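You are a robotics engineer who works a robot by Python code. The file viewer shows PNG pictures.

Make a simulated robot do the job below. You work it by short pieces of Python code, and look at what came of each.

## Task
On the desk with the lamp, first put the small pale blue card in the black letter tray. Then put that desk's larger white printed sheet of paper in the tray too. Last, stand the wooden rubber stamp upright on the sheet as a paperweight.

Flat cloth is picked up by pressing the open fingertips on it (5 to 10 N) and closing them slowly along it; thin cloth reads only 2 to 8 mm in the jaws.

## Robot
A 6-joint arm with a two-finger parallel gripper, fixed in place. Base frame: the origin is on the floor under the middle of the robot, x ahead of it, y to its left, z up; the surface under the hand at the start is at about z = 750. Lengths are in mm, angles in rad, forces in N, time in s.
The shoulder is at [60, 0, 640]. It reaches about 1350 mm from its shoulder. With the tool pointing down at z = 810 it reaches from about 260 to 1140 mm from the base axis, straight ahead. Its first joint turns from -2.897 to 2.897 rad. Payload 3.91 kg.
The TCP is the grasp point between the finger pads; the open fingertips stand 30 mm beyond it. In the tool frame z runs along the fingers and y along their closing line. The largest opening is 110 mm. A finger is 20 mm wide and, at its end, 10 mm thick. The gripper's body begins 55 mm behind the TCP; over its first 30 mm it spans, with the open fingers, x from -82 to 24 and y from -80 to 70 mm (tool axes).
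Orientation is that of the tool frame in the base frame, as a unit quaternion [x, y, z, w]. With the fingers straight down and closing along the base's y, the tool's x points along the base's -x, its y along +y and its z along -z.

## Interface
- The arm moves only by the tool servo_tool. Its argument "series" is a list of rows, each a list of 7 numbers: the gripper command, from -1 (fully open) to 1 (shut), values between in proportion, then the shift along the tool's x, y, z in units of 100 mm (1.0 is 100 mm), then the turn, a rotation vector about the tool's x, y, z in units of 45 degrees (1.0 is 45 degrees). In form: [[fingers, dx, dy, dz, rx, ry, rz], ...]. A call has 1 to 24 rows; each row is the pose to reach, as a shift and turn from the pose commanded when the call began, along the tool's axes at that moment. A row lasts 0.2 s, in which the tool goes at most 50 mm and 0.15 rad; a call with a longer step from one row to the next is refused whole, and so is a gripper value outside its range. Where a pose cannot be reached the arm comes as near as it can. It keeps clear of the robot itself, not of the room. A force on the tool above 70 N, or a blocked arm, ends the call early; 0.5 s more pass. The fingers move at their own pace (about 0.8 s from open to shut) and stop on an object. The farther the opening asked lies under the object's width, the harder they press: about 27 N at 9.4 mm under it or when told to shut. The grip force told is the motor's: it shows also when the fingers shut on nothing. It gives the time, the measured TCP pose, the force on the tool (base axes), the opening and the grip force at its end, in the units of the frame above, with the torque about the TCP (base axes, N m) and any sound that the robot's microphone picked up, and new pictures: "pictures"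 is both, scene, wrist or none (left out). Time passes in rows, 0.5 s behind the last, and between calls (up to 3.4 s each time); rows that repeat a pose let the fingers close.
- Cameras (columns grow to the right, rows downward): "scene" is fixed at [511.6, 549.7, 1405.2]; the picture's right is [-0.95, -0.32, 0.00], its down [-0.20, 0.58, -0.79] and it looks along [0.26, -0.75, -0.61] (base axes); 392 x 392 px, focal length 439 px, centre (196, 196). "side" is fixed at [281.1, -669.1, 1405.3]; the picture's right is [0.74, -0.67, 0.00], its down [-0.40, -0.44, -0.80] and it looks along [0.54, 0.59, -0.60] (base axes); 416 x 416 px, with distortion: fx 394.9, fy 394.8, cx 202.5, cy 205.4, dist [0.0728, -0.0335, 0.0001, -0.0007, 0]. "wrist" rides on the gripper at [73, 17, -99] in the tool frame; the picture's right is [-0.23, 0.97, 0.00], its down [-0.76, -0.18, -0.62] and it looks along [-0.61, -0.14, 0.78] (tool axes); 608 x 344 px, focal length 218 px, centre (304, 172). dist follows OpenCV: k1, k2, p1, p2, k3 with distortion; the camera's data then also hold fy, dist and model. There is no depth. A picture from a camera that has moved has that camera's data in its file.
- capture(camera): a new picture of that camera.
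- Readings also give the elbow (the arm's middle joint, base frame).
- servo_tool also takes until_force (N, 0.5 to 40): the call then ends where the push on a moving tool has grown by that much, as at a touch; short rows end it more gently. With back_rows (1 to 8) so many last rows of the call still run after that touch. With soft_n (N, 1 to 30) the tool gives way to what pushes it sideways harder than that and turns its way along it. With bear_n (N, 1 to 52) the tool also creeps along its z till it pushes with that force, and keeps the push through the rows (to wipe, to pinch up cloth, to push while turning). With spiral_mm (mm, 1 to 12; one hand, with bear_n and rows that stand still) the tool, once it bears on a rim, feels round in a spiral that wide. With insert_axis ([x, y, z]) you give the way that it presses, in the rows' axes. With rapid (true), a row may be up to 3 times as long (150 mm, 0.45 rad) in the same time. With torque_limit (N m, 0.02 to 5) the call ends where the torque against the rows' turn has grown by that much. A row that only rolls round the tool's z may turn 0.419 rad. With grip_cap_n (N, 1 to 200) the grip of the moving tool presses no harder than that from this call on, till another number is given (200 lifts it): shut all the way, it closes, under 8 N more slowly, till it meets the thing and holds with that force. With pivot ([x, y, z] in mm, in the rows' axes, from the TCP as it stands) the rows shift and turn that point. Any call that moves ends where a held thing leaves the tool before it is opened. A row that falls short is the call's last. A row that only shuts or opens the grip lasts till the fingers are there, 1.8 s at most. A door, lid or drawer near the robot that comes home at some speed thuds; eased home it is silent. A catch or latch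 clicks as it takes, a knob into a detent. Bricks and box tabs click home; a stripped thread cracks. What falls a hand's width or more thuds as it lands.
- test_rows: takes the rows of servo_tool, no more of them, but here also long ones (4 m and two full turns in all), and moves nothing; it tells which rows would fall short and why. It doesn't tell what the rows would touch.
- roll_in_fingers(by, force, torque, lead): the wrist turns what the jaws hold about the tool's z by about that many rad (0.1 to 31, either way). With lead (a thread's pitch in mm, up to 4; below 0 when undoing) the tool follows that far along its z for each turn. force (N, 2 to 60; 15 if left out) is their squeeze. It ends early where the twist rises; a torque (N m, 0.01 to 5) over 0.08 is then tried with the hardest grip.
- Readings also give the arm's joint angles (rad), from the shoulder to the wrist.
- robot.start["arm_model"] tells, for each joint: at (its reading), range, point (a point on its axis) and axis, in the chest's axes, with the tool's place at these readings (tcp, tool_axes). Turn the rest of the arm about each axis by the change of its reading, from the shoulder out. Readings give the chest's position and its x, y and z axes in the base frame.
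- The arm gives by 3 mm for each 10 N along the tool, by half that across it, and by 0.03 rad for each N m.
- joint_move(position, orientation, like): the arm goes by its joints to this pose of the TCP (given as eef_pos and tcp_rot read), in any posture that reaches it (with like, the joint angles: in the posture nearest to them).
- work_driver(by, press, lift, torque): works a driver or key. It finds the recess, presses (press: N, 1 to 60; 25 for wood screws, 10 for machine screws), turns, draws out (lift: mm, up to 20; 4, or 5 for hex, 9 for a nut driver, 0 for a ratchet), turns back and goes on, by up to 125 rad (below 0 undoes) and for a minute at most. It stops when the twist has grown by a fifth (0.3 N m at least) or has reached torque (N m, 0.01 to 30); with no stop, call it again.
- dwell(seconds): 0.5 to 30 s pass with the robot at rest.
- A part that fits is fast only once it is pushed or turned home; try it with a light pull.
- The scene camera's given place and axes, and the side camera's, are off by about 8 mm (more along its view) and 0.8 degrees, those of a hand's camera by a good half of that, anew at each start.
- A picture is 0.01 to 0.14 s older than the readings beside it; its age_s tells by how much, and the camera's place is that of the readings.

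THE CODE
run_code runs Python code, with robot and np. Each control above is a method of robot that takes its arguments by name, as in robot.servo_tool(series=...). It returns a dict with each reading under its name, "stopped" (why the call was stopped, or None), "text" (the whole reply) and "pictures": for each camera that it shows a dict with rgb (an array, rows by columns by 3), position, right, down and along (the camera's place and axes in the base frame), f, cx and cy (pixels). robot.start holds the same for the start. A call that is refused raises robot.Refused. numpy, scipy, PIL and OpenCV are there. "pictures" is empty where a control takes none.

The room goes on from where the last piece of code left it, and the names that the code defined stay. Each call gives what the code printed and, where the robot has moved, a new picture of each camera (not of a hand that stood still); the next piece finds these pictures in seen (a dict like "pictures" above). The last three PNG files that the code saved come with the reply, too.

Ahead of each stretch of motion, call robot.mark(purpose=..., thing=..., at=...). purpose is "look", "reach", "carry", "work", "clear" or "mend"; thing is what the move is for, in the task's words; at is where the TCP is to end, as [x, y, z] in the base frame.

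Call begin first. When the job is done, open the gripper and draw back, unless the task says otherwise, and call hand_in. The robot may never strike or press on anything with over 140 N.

Request:
begin()

```text
The code runs in /workdir/runs/start0.
time: 0.0
eef_pos: [616.0, -322.4, 1099.3]
tcp_rot: [0.0, 1.0, 0.0, 0.0]
force: [0.3, 0.0, 0.0]
torque: [-0.01, -0.02, 0.01]
width: 109.9
gripper_force: 0.1
joint angles: [0.525, 0.084, 0.0, 1.426, 0.002, 1.628, -0.525]
elbow: [142.2, -51.4, 1225.9]
chest position: [61.6, -1.0, 639.0]
chest axes: [[1.0, -0.0002, -0.0031], [0.0002, 1.0, 0.0012], [0.0031, -0.0012, 1.0]]
at 0 s; pictures: scene, wrist, side
```

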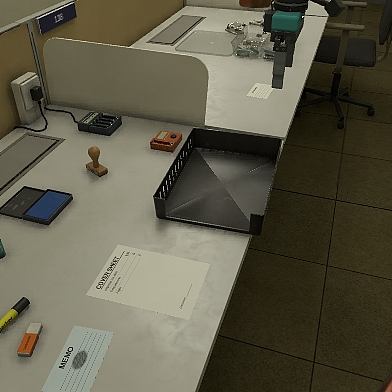

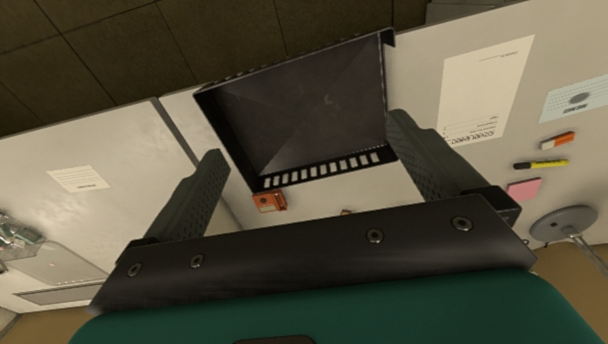

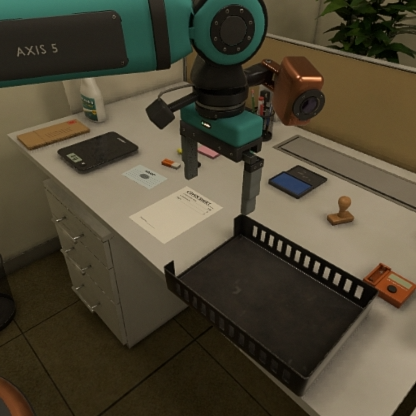

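```python
from PIL import Image
import cv2
S=robot.start
print(S.keys())
for k,p in S['pictures'].items():
    print(k,{a:b for a,b in p.items() if a!='rgb'})
    im=Image.fromarray(p['rgb']); im.resize((im.width*3,im.height*3),Image.LANCZOS).save(f'{k}0.png')
print(S['arm_model'])
print(S['text'])
```

```text
dict_keys(['stopped', 'text', 'time', 'eef_pos', 'tcp_rot', 'force', 'torque', 'width', 'gripper_force', 'joint angles', 'elbow', 'chest position', 'chest axes', 'pictures', 'arm_model'])
scene {'position': array([ 511.6,  549.7, 1405.2]), 'right': array([-0.9468, -0.3218,  0.    ]), 'down': array([-0.1963,  0.5773, -0.7926]), 'along': array([ 0.2551, -0.7504, -0.6098]), 'f': 439.1, 'cx': 196.0, 'cy': 196.0, 'age_s': 0.035}
wrist {'position': array([ 544.3, -304.7, 1198.1]), 'right': array([2.264e-01, 9.741e-01, 2.000e-04]), 'down': array([ 0.762 , -0.1772,  0.6228]), 'along': array([ 0.6067, -0.1409, -0.7823]), 'f': 218.1, 'cx': 304.0, 'cy': 172.0, 'age_s': 0.036}
side {'position': array([ 281.1, -669.1, 1405.3]), 'right': array([ 0.7396, -0.6731,  0.    ]), 'down': array([-0.4047, -0.4447, -0.7991]), 'along': array([ 0.5378,  0.591 , -0.6012]), 'f': 394.9, 'cx': 202.5, 'cy': 205.4, 'fy': 394.8, 'dist': array([ 0.0728, -0.0335,  0.0001, -0.0007,  0.    ]), 'model': 'radial', 'age_s': 0.031}
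{'at': [0.52552, 0.08343, 0.0, 1.42646, 0.00105, 1.62874, -0.52517], 'range': [[-2.86234, 2.86234], [-1.46608, 2.05949], [0.0, 0.0], [0.03491, 2.56563], [-2.86234, 2.86234], [-2.00713, 2.00713], [-3.00197, 3.00197]], 'point': [[-1.5, 0.6, -149.3], [-2.0, 0.8, 0.7], [10.3, -6.4, 178.0], [78.8, -46.4, 587.9], [227.4, -132.6, 645.3], [548.6, -318.9, 669.1], [549.1, -319.0, 599.1]], 'axis': [[0.0031, -0.0012, -1.0], [0.5017, 0.8651, 0.0005], [0.0, 0.0, 0.0], [0.5017, 0.8651, 0.0005], [0.8633, -0.5007, 0.0641], [0.5016, 0.8651, 0.0016], [0.0062, -0.0018, -1.0]], 'slides': [False, False, False, False, False, False, False], 'tcp': [549.9, -319.2, 464.1], 'tool_axes': [[-1.0, 0.0002, -0.0062], [0.0002, 1.0, -0.0018], [0.0062, -0.0018, -1.0]]}
time: 0.0
eef_pos: [616.0, -322.4, 1099.3]
tcp_rot: [0.0, 1.0, 0.0, 0.0]
force: [0.3, 0.0, 0.0]
torque: [-0.01, -0.02, 0.01]
width: 109.9
gripper_force: 0.1
joint angles: [0.525, 0.084, 0.0, 1.426, 0.002, 1.628, -0.525]
elbow: [142.2, -51.4, 1225.9]
chest position: [61.6, -1.0, 639.0]
chest axes: [[1.0, -0.0002, -0.0031], [0.0002, 1.0, 0.0012], [0.0031, -0.0012, 1.0]]
at 0 s; pictures: scene0.png, wrist0.png, side0.png
```

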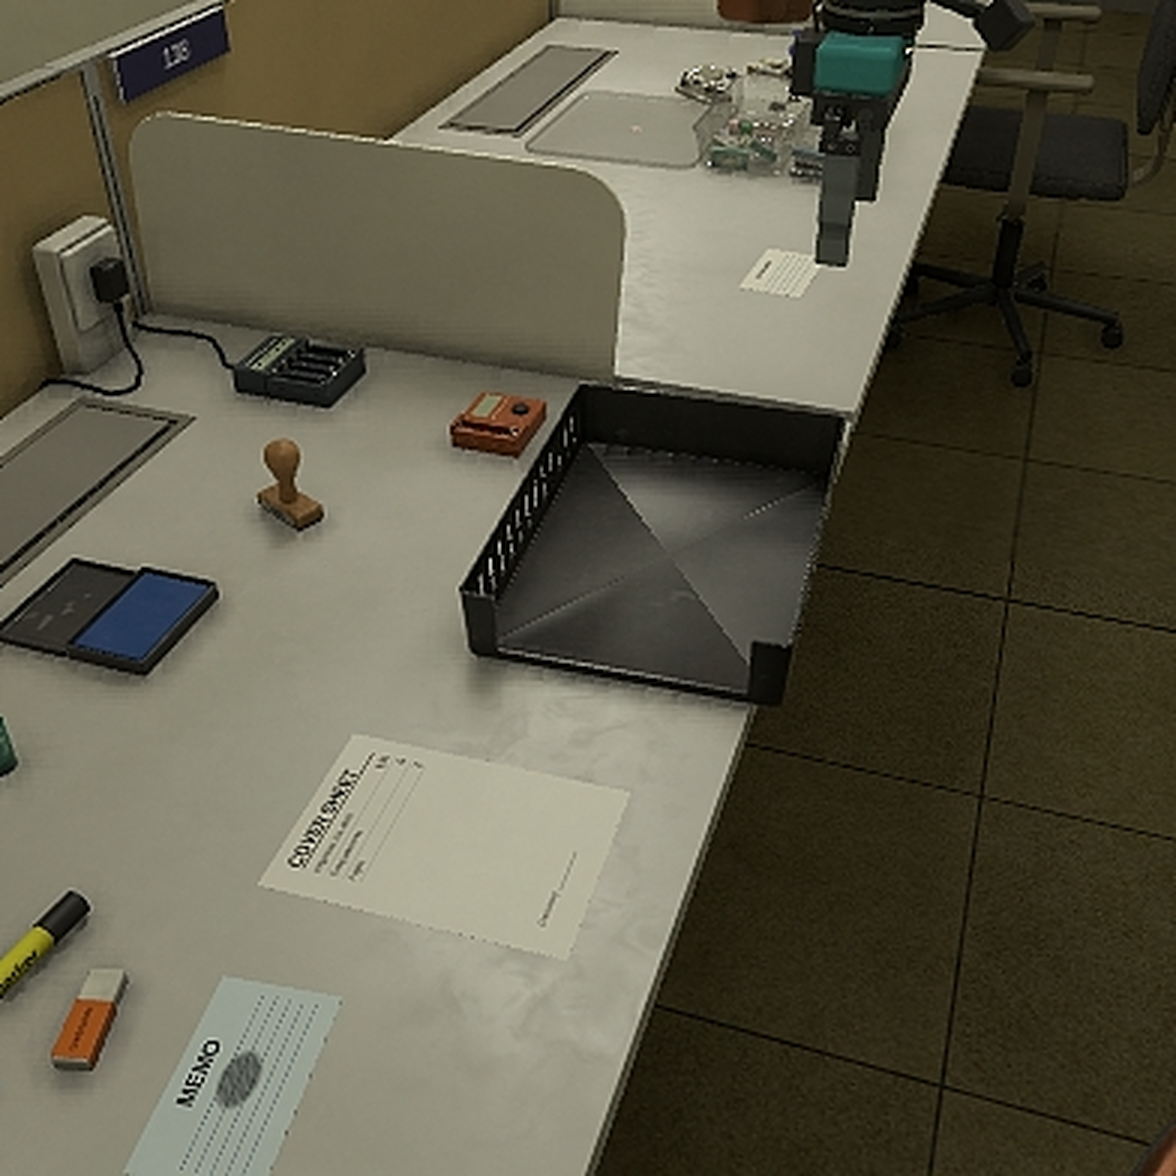

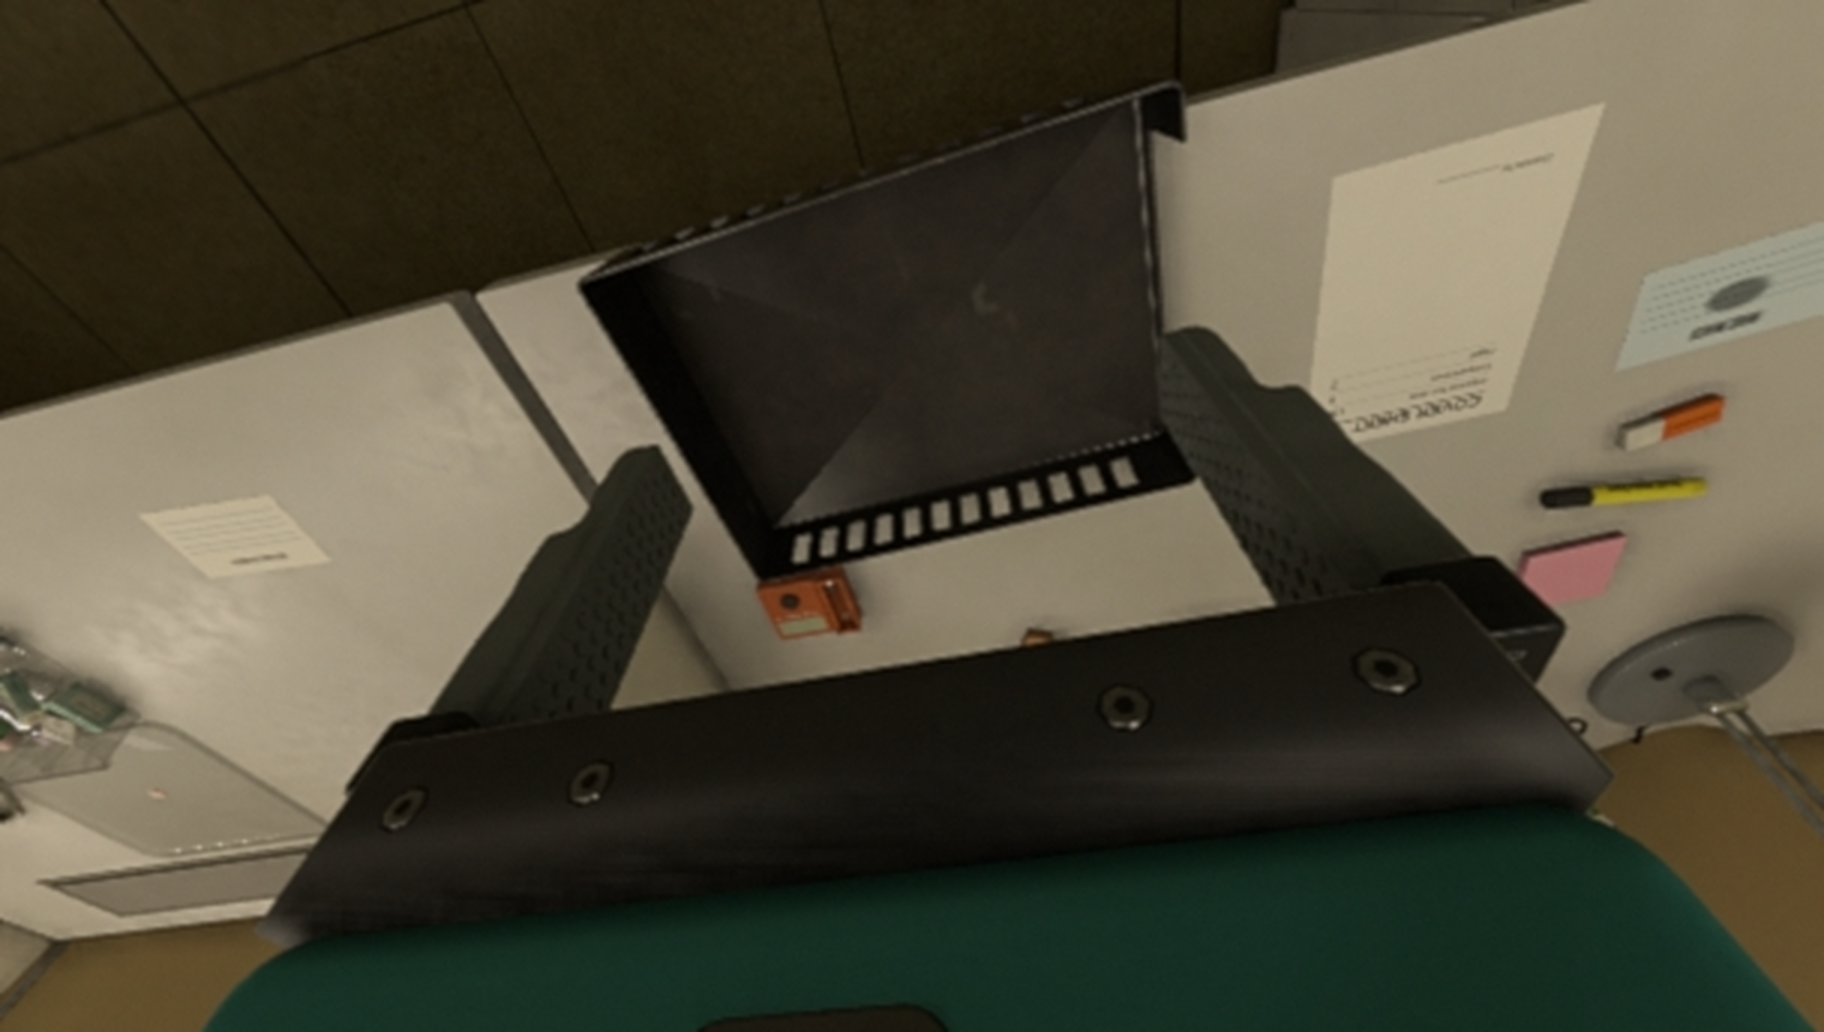

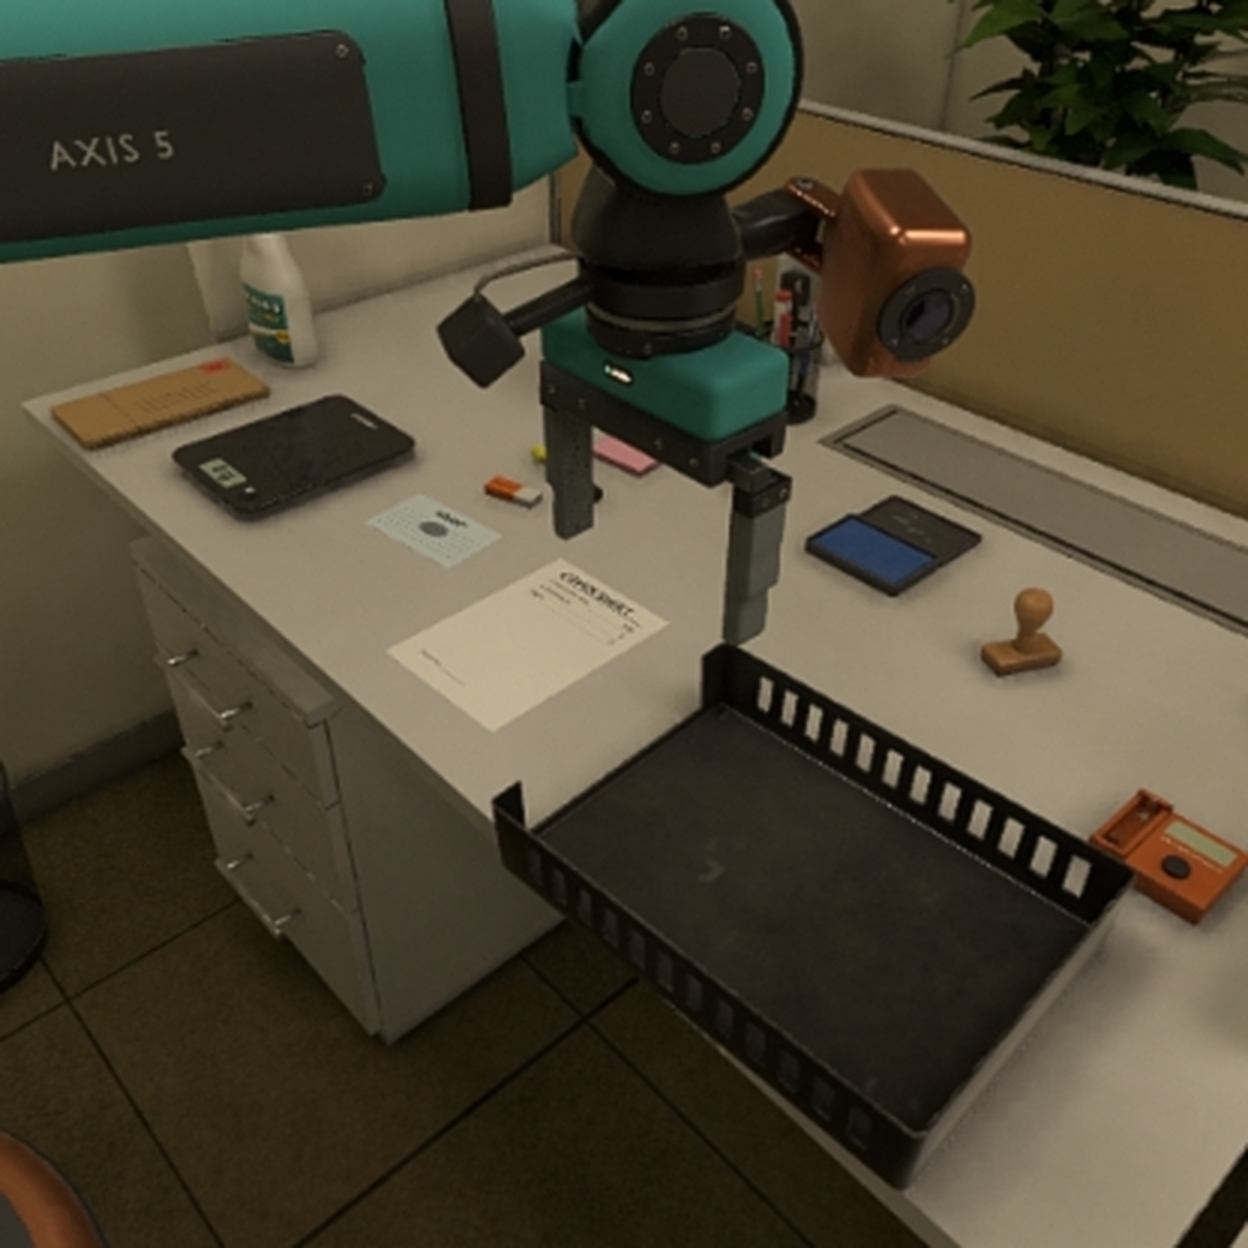

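```python
from scipy.spatial.transform import Rotation as Rot
from PIL import ImageDraw
P0={k:dict(v) for k,v in S['pictures'].items()}
def camR(p):
    R=np.array([p['right'],p['down'],p['along']],float).T
    u,s,vt=np.linalg.svd(R); return u@vt
def ray(p,u,v):
    K=np.array([[p['f'],0,p['cx']],[0,p.get('fy',p['f']),p['cy']],[0,0,1]])
    if 'dist' in p:
        xy=cv2.undistortPoints(np.array([[[u,v]]],float),K,np.array(p['dist'],float))[0,0]
    else: xy=[(u-p['cx'])/p['f'],(v-p['cy'])/p['f']]
    d=camR(p)@np.array([xy[0],xy[1],1.]); return np.array(p['position'],float),d/np.linalg.norm(d)
def onz(p,u,v,z=750):
    o,d=ray(p,u,v); return o+d*(z-o[2])/d[2]
def proj(p,X):
    X=np.atleast_2d(np.array(X,float)); c=(X-p['position'])@camR(p)
    x=c[:,0]/c[:,2]; y=c[:,1]/c[:,2]
    if 'dist' in p:
        k1,k2,p1,p2,k3=p['dist']; r2=x*x+y*y; g=1+k1*r2+k2*r2**2+k3*r2**3
        x,y=x*g+2*p1*x*y+p2*(r2+2*x*x), y*g+p1*(r2+2*y*y)+2*p2*x*y
    return np.c_[x*p['f']+p['cx'],y*p.get('fy',p['f'])+p['cy']]
def tri(obs):
    A=np.zeros((3,3));b=np.zeros(3)
    for p,u,v in obs:
        o,d=ray(p,u,v);M=np.eye(3)-np.outer(d,d);A+=M;b+=M@o
    X=np.linalg.solve(A,b)
    return X,[np.round(proj(p,X)[0]-[u,v],1) for p,u,v in obs]
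def crop(p,box,s,name,gam=1.0,pts=None,grid=10):
    # continuous pixel coords: pixel i covers [i,i+1)
    a=(255*(p['rgb']/255.)**gam).astype(np.uint8)
    im=Image.fromarray(a).crop(box); im=im.resize((im.width*s,im.height*s),Image.BICUBIC)
    d=ImageDraw.Draw(im)
    if grid:
        for u in range((box[0]//grid+1)*grid,box[2],grid):
            d.line([((u-box[0])*s,0),((u-box[0])*s,8)],fill=(255,255,0)); d.text(((u-box[0])*s+2,8),str(u),fill=(255,255,0))
        for v in range((box[1]//grid+1)*grid,box[3],grid):
            d.line([(0,(v-box[1])*s),(8,(v-box[1])*s)],fill=(255,255,0)); d.text((10,(v-box[1])*s-5),str(v),fill=(255,255,0))
    if pts is not None:
        for u,v in proj(p,pts):
            x,y=(u-box[0])*s,(v-box[1])*s; d.ellipse([x-3,y-3,x+3,y+3],outline=(255,0,0))
    im.save(name)
pts={
'sheet_far_-y':{'scene':(353,734),'side':(669,623)},
'sheet_near_-y':{'scene':(631,793),'side':(494,731),'wrist':(1334,179)},
'sheet_near_+y':{'scene':(567,959),'side':(387,651),'wrist':(1606,102)},
'sheet_far_+y':{'scene':(258,883),'side':(561,558),'wrist':(1505,409)},
'card_far_-y':{'scene':(223,976),'side':(502,537),'wrist':(1616,371)},
'card_near_-y':{'scene':(342,997),'side':(449,569),'wrist':(1645,275)},
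'card_near_+y':{'side':(366,523)},
'card_far_+y':{'side':(421,493)},
'tray_top_far_-y':{'scene':(581,385),'side':(1134,869),'wrist':(760,580)},
'tray_top_near_-y':{'scene':(845,416),'side':(918,1137),'wrist':(580,285)},
'tray_top_near_+y':{'scene':(790,647),'side':(493,802),'wrist':(1182,84)},
'tray_top_far_+y':{'scene':(460,591),'side':(724,643)},
'stamp_knob':{'scene':(282,456),'side':(1034,606)},
}
for n,o in pts.items():
    ob=[(P0[c],u/3,v/3) for c,(u,v) in o.items()]
    print(n,[ (c,np.round(onz(P0[c],u/3,v/3)[:2])) for c,(u,v) in o.items()], tri(ob) if len(ob)>1 else '')
crop(P0['scene'],(0,230,240,392),6,'a.png')
crop(P0['side'],(100,140,260,260),8,'b.png')
crop(P0['wrist'],(400,0,608,160),7,'c.png')
```

```text
sheet_far_-y [('scene', array([889., -41.])), ('side', array([902., -70.]))] (array([906.16684365, -59.5749751 , 735.09506442]), [array([-2.3, -2.4]), array([-1.8,  1.9])])
sheet_near_-y [('scene', array([685., -50.])), ('side', array([694., -78.])), ('wrist', array([691., -70.]))] (array([694.88678783, -65.03775327, 737.15071897]), [array([-2.7, -1.8]), array([-2.7,  1.2]), array([-1.2,  0.3])])
sheet_near_+y [('scene', array([681.,  91.])), ('side', array([689.,  68.])), ('wrist', array([683.,  78.]))] (array([688.06343223,  82.41275249, 740.23299745]), [array([-2.1, -1.6]), array([-2.8,  0.5]), array([-2.8,  1.7])])
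sheet_far_+y [('scene', array([885., 100.])), ('side', array([898.,  76.])), ('wrist', array([893.,  86.]))] (array([898.77998264,  89.47900079, 740.15244218]), [array([-2.9, -2.5]), array([-2.5,  0.7]), array([-2.2, -0.1])])
card_far_-y [('scene', array([869., 168.])), ('side', array([878., 145.])), ('wrist', array([876., 156.]))] (array([880.9701236, 159.8911301, 740.5669173]), [array([-2.7, -2.2]), array([-2.1,  0.3]), array([-2.6, -0.3])])
card_near_-y [('scene', array([796., 158.])), ('side', array([805., 135.])), ('wrist', array([801., 145.]))] (array([806.32626908, 150.0585022 , 740.06040869]), [array([-2.6, -2.1]), array([-2.4,  0.4]), array([-2.7,  0.4])])
card_near_+y [('side', array([791., 259.]))] 
card_far_+y [('side', array([867., 270.]))] 
tray_top_far_-y [('scene', array([ 902., -576.])), ('side', array([ 943., -497.])), ('wrist', array([ 935., -544.]))] (array([ 885.55064212, -511.41921357,  798.23550213]), [array([-2. , -3.7]), array([-1.1,  2.9]), array([ 1.3, -2.4])])
tray_top_near_-y [('scene', array([ 636., -600.])), ('side', array([ 664., -514.])), ('wrist', array([ 644., -561.]))] (array([ 631.7361254 , -527.40168372,  797.86876031]), [array([-1.1, -2.2]), array([-0.3,  2.9]), array([ 2.5, -1.6])])
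tray_top_near_+y [('scene', array([ 614., -236.])), ('side', array([ 645., -140.])), ('wrist', array([ 618., -163.]))] (array([ 611.12508857, -179.51064038,  799.56438395]), [array([-1.9, -1.3]), array([-2.6,  1.3]), array([-0.7,  1. ])])
tray_top_far_+y [('scene', array([ 883., -219.])), ('side', array([ 917., -124.]))] (array([ 861.85908231, -167.14702303,  798.88224602]), [array([-1.8, -1.9]), array([-1.6,  1.8])])
stamp_knob [('scene', array([1123., -356.])), ('side', array([1169., -278.]))] (array([1094.57803811, -307.35327446,  793.53643829]), [array([-2.1, -2.9]), array([-2.3,  2.9])])
at 0 s; pictures: a.png, b.png, c.png
```

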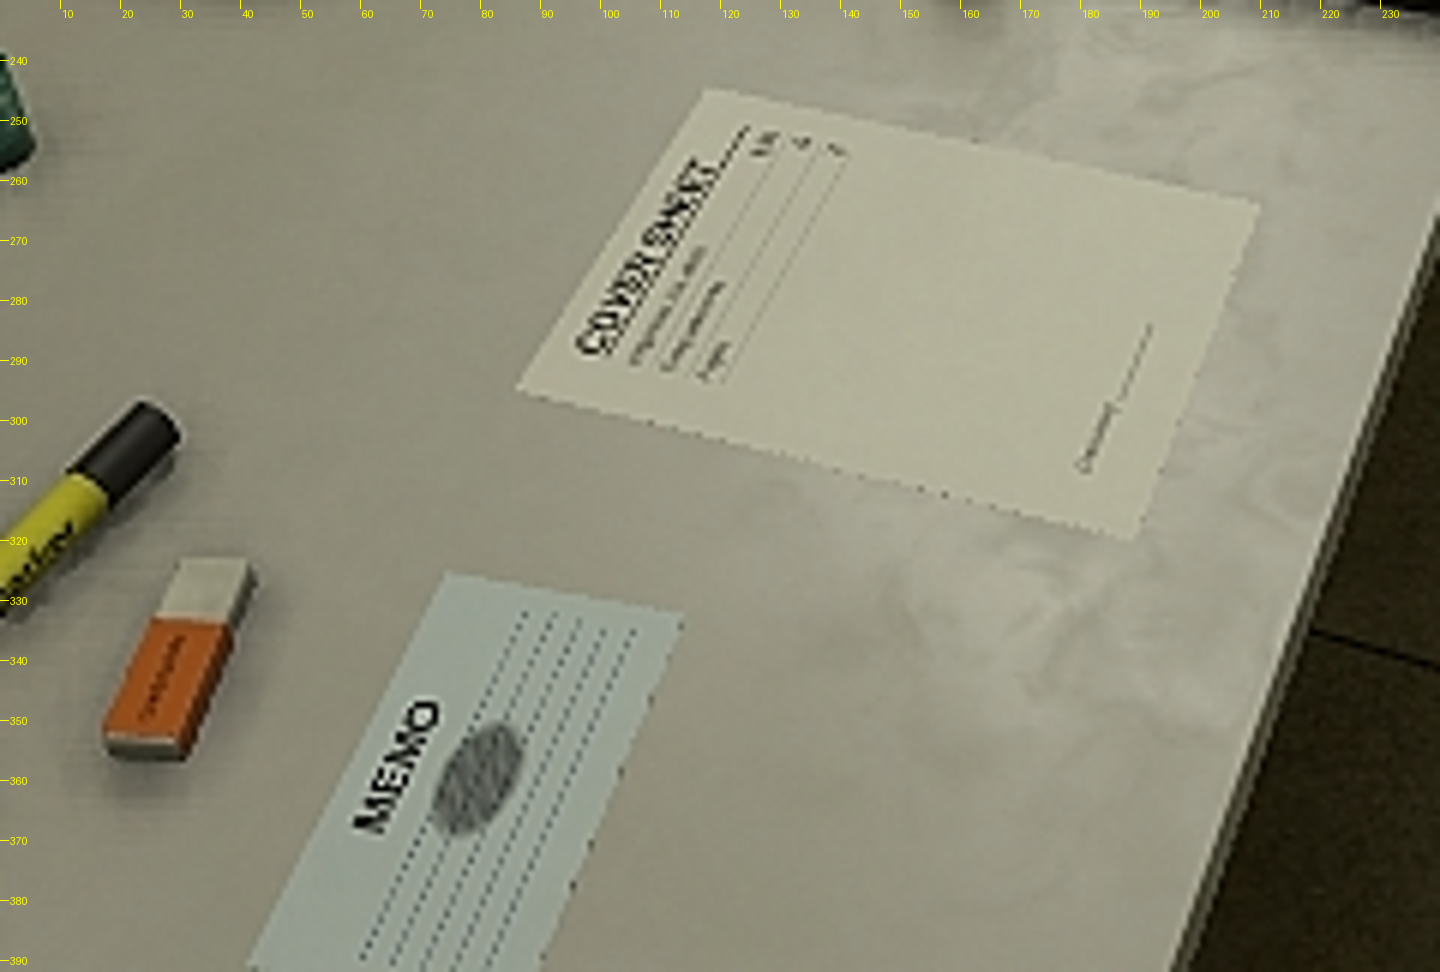

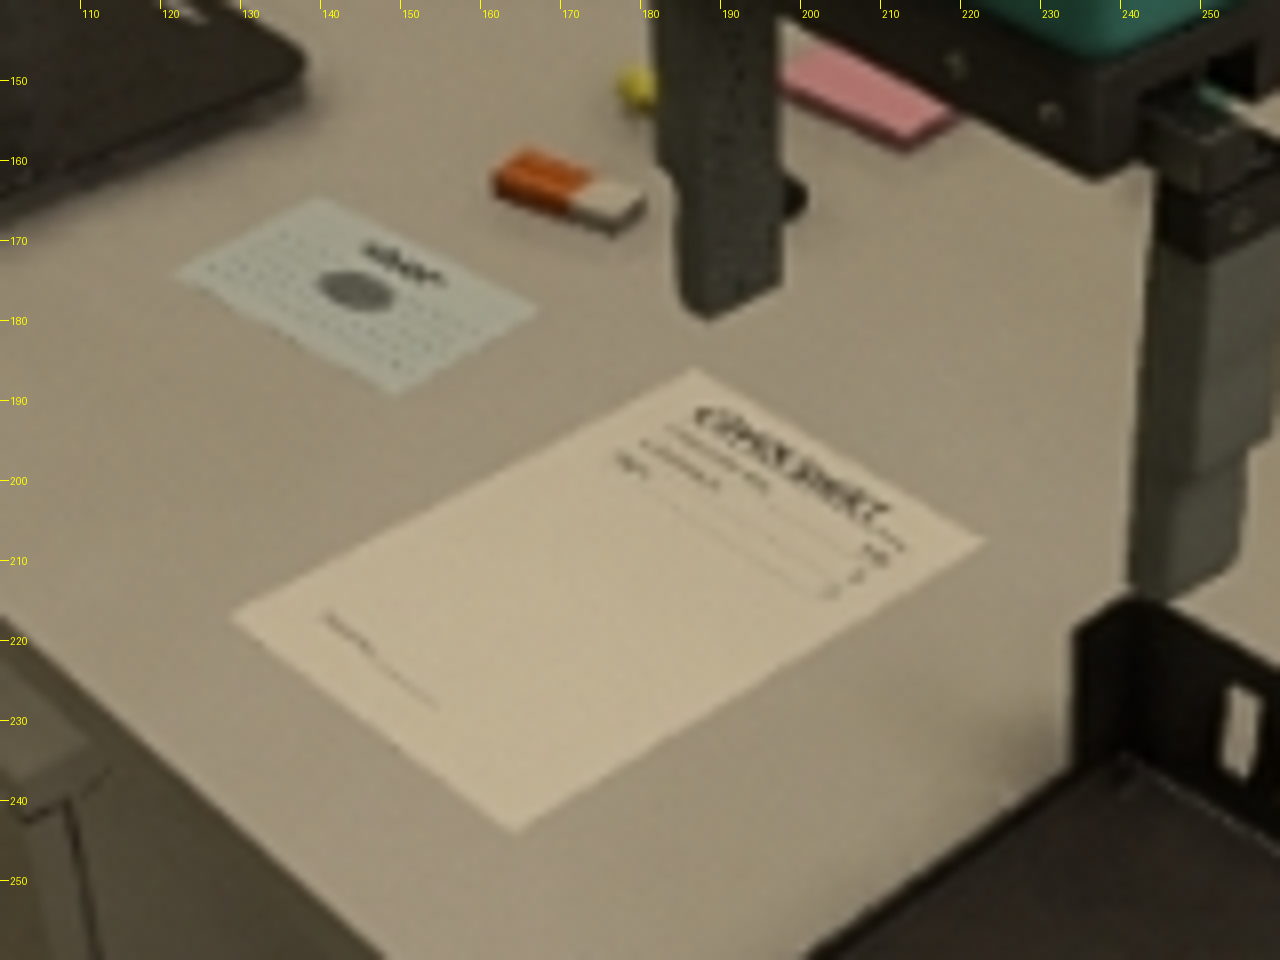

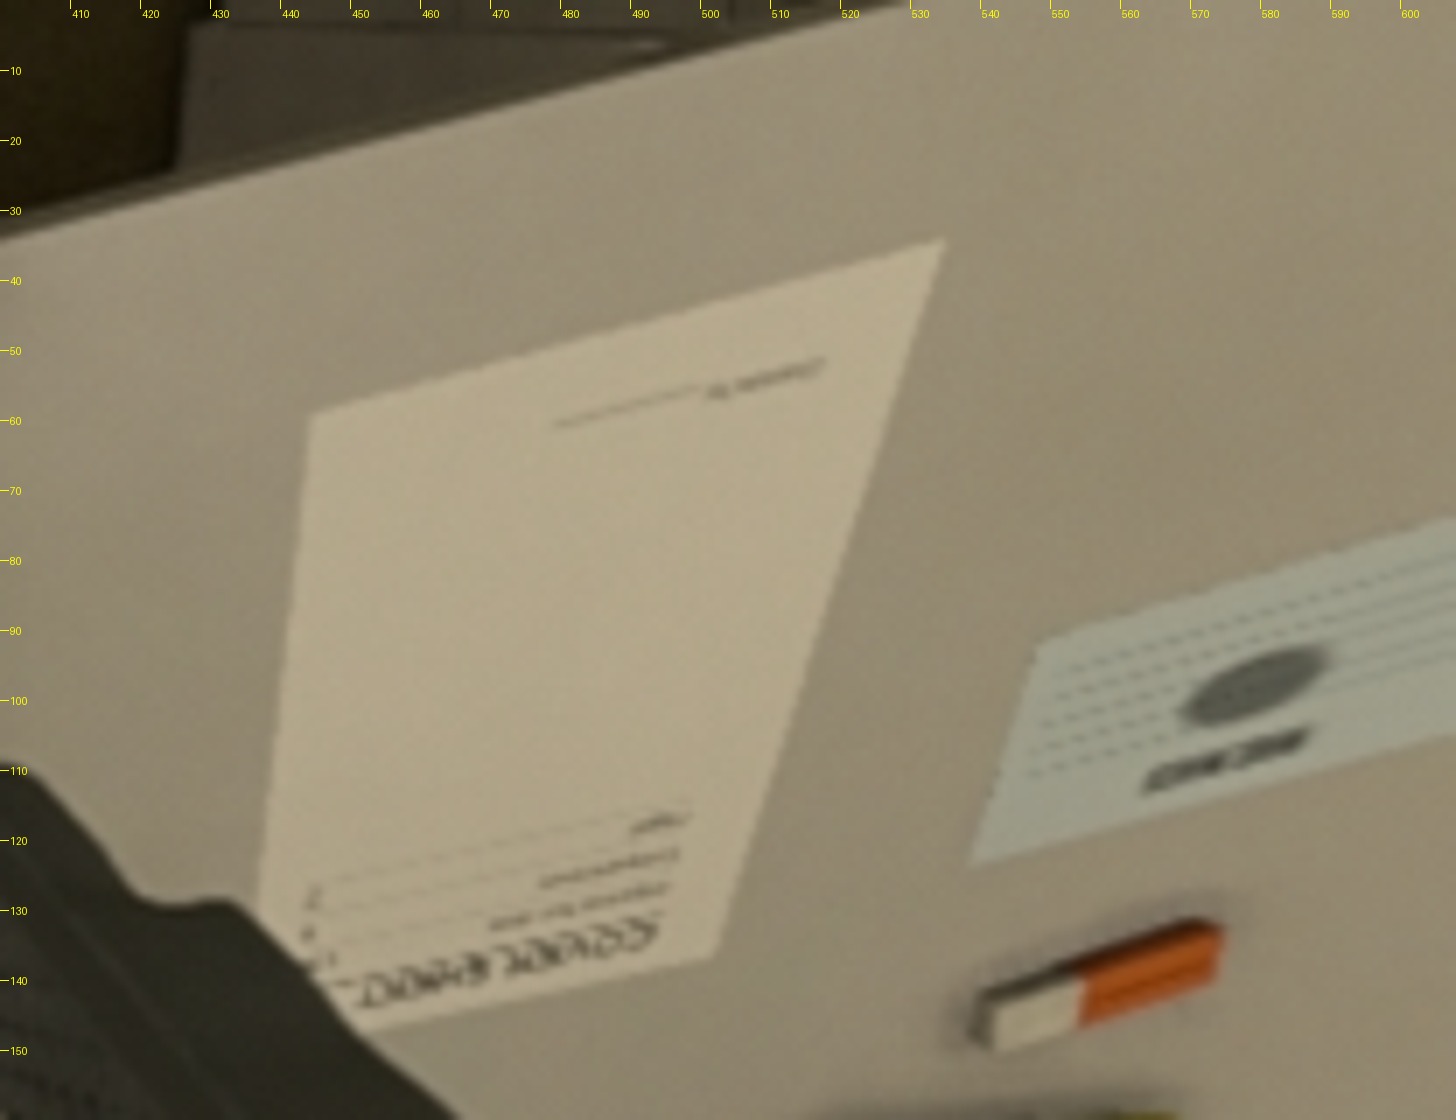

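```python
T=np.array(S['eef_pos'])
fp=[T+[sx*10,sy*y,-30] for sx in(-1,1) for sy in (-1,1) for y in (55,65)]
crop(P0['scene'],(240,0,340,100),10,'a.png',0.7,fp)
crop(P0['side'],(160,110,280,230),9,'b.png',0.7,fp)
crop(P0['wrist'],(150,80,470,260),5,'c.png',0.6,fp)
```

```text
at 0 s; pictures: a.png, b.png, c.png
```

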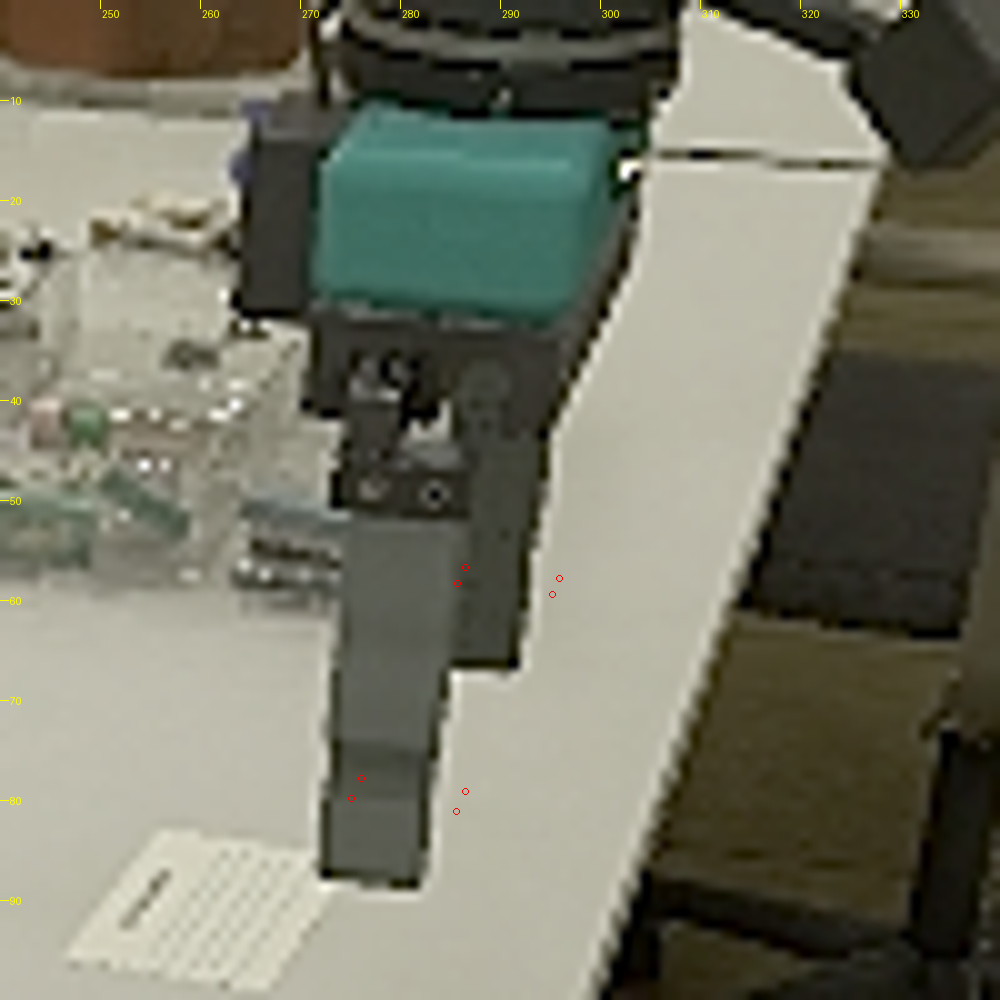

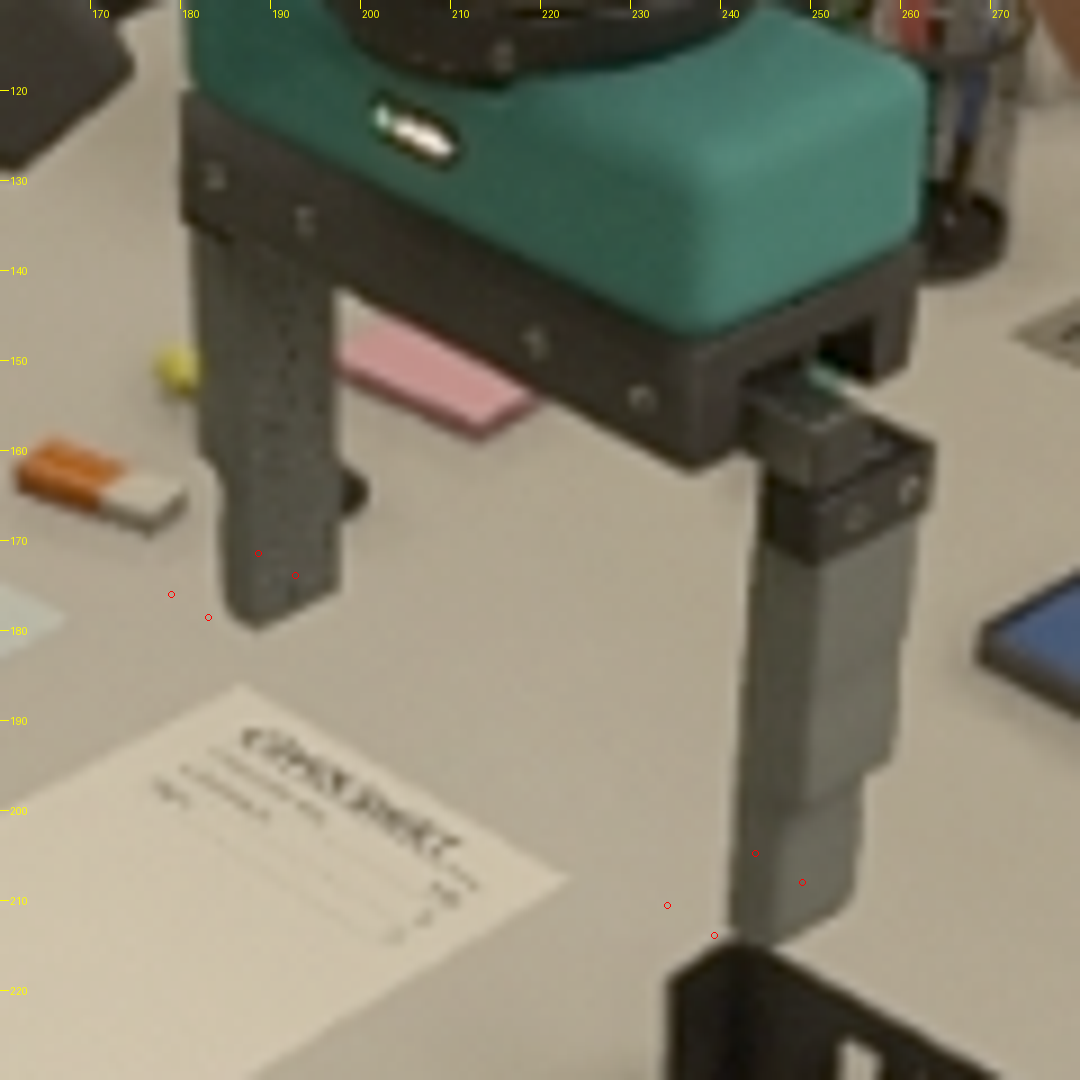

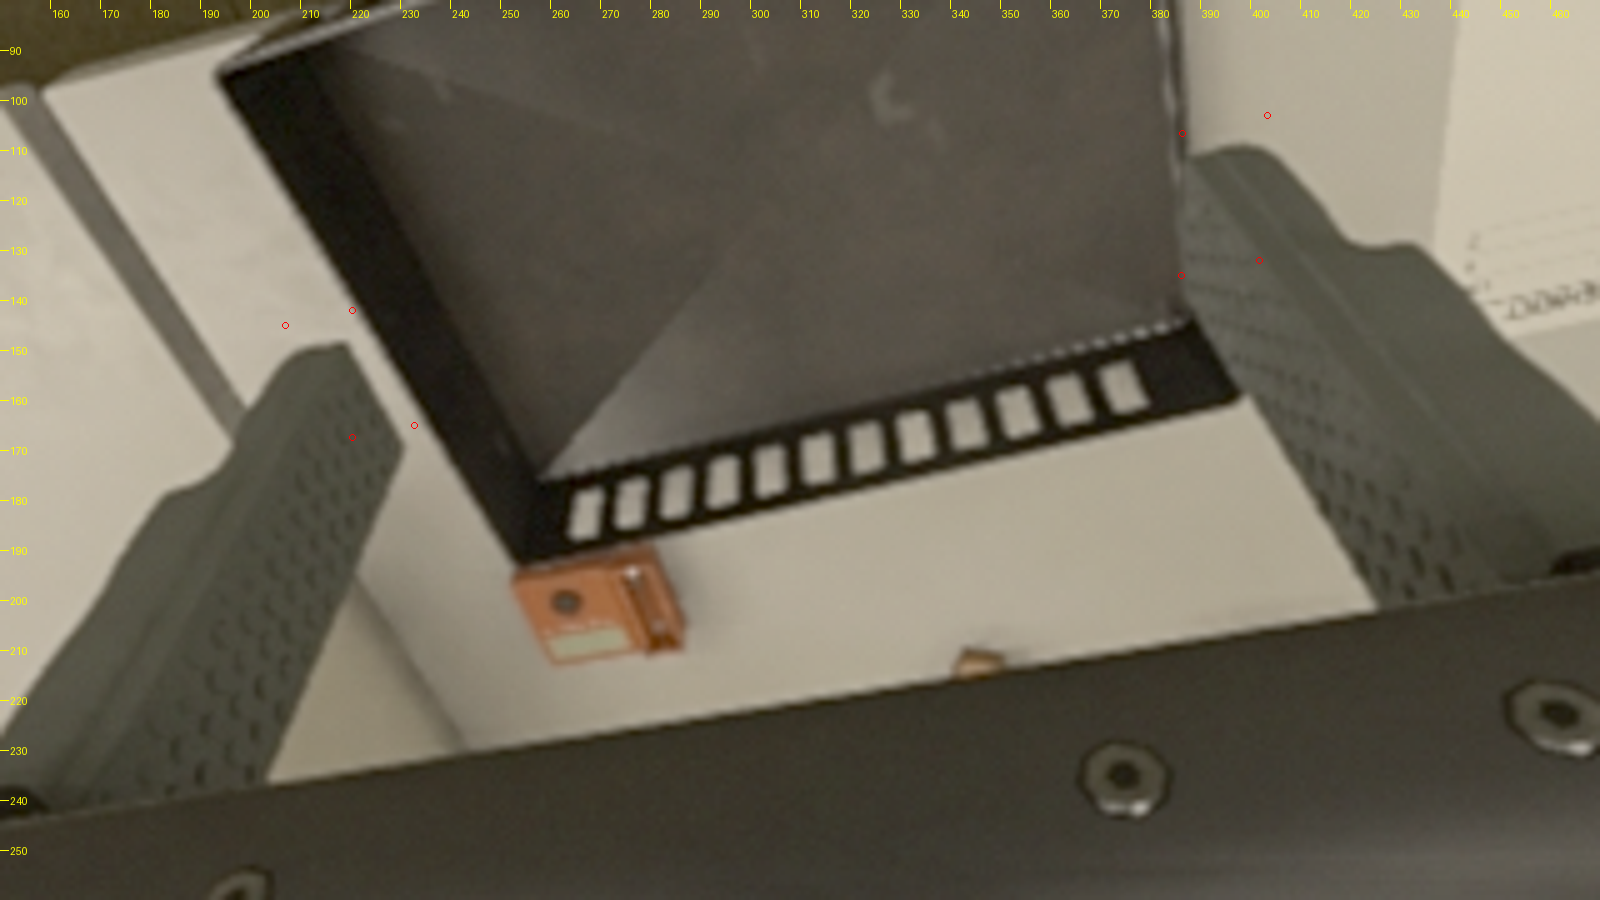

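```python
crop(P0['scene'],(70,110,300,250),6,'a.png',0.6)
crop(P0['side'],(150,180,416,416),5,'b.png',0.6)
crop(P0['wrist'],(140,10,430,230),5,'c.png',0.55)
```

```text
at 0 s; pictures: a.png, b.png, c.png
```

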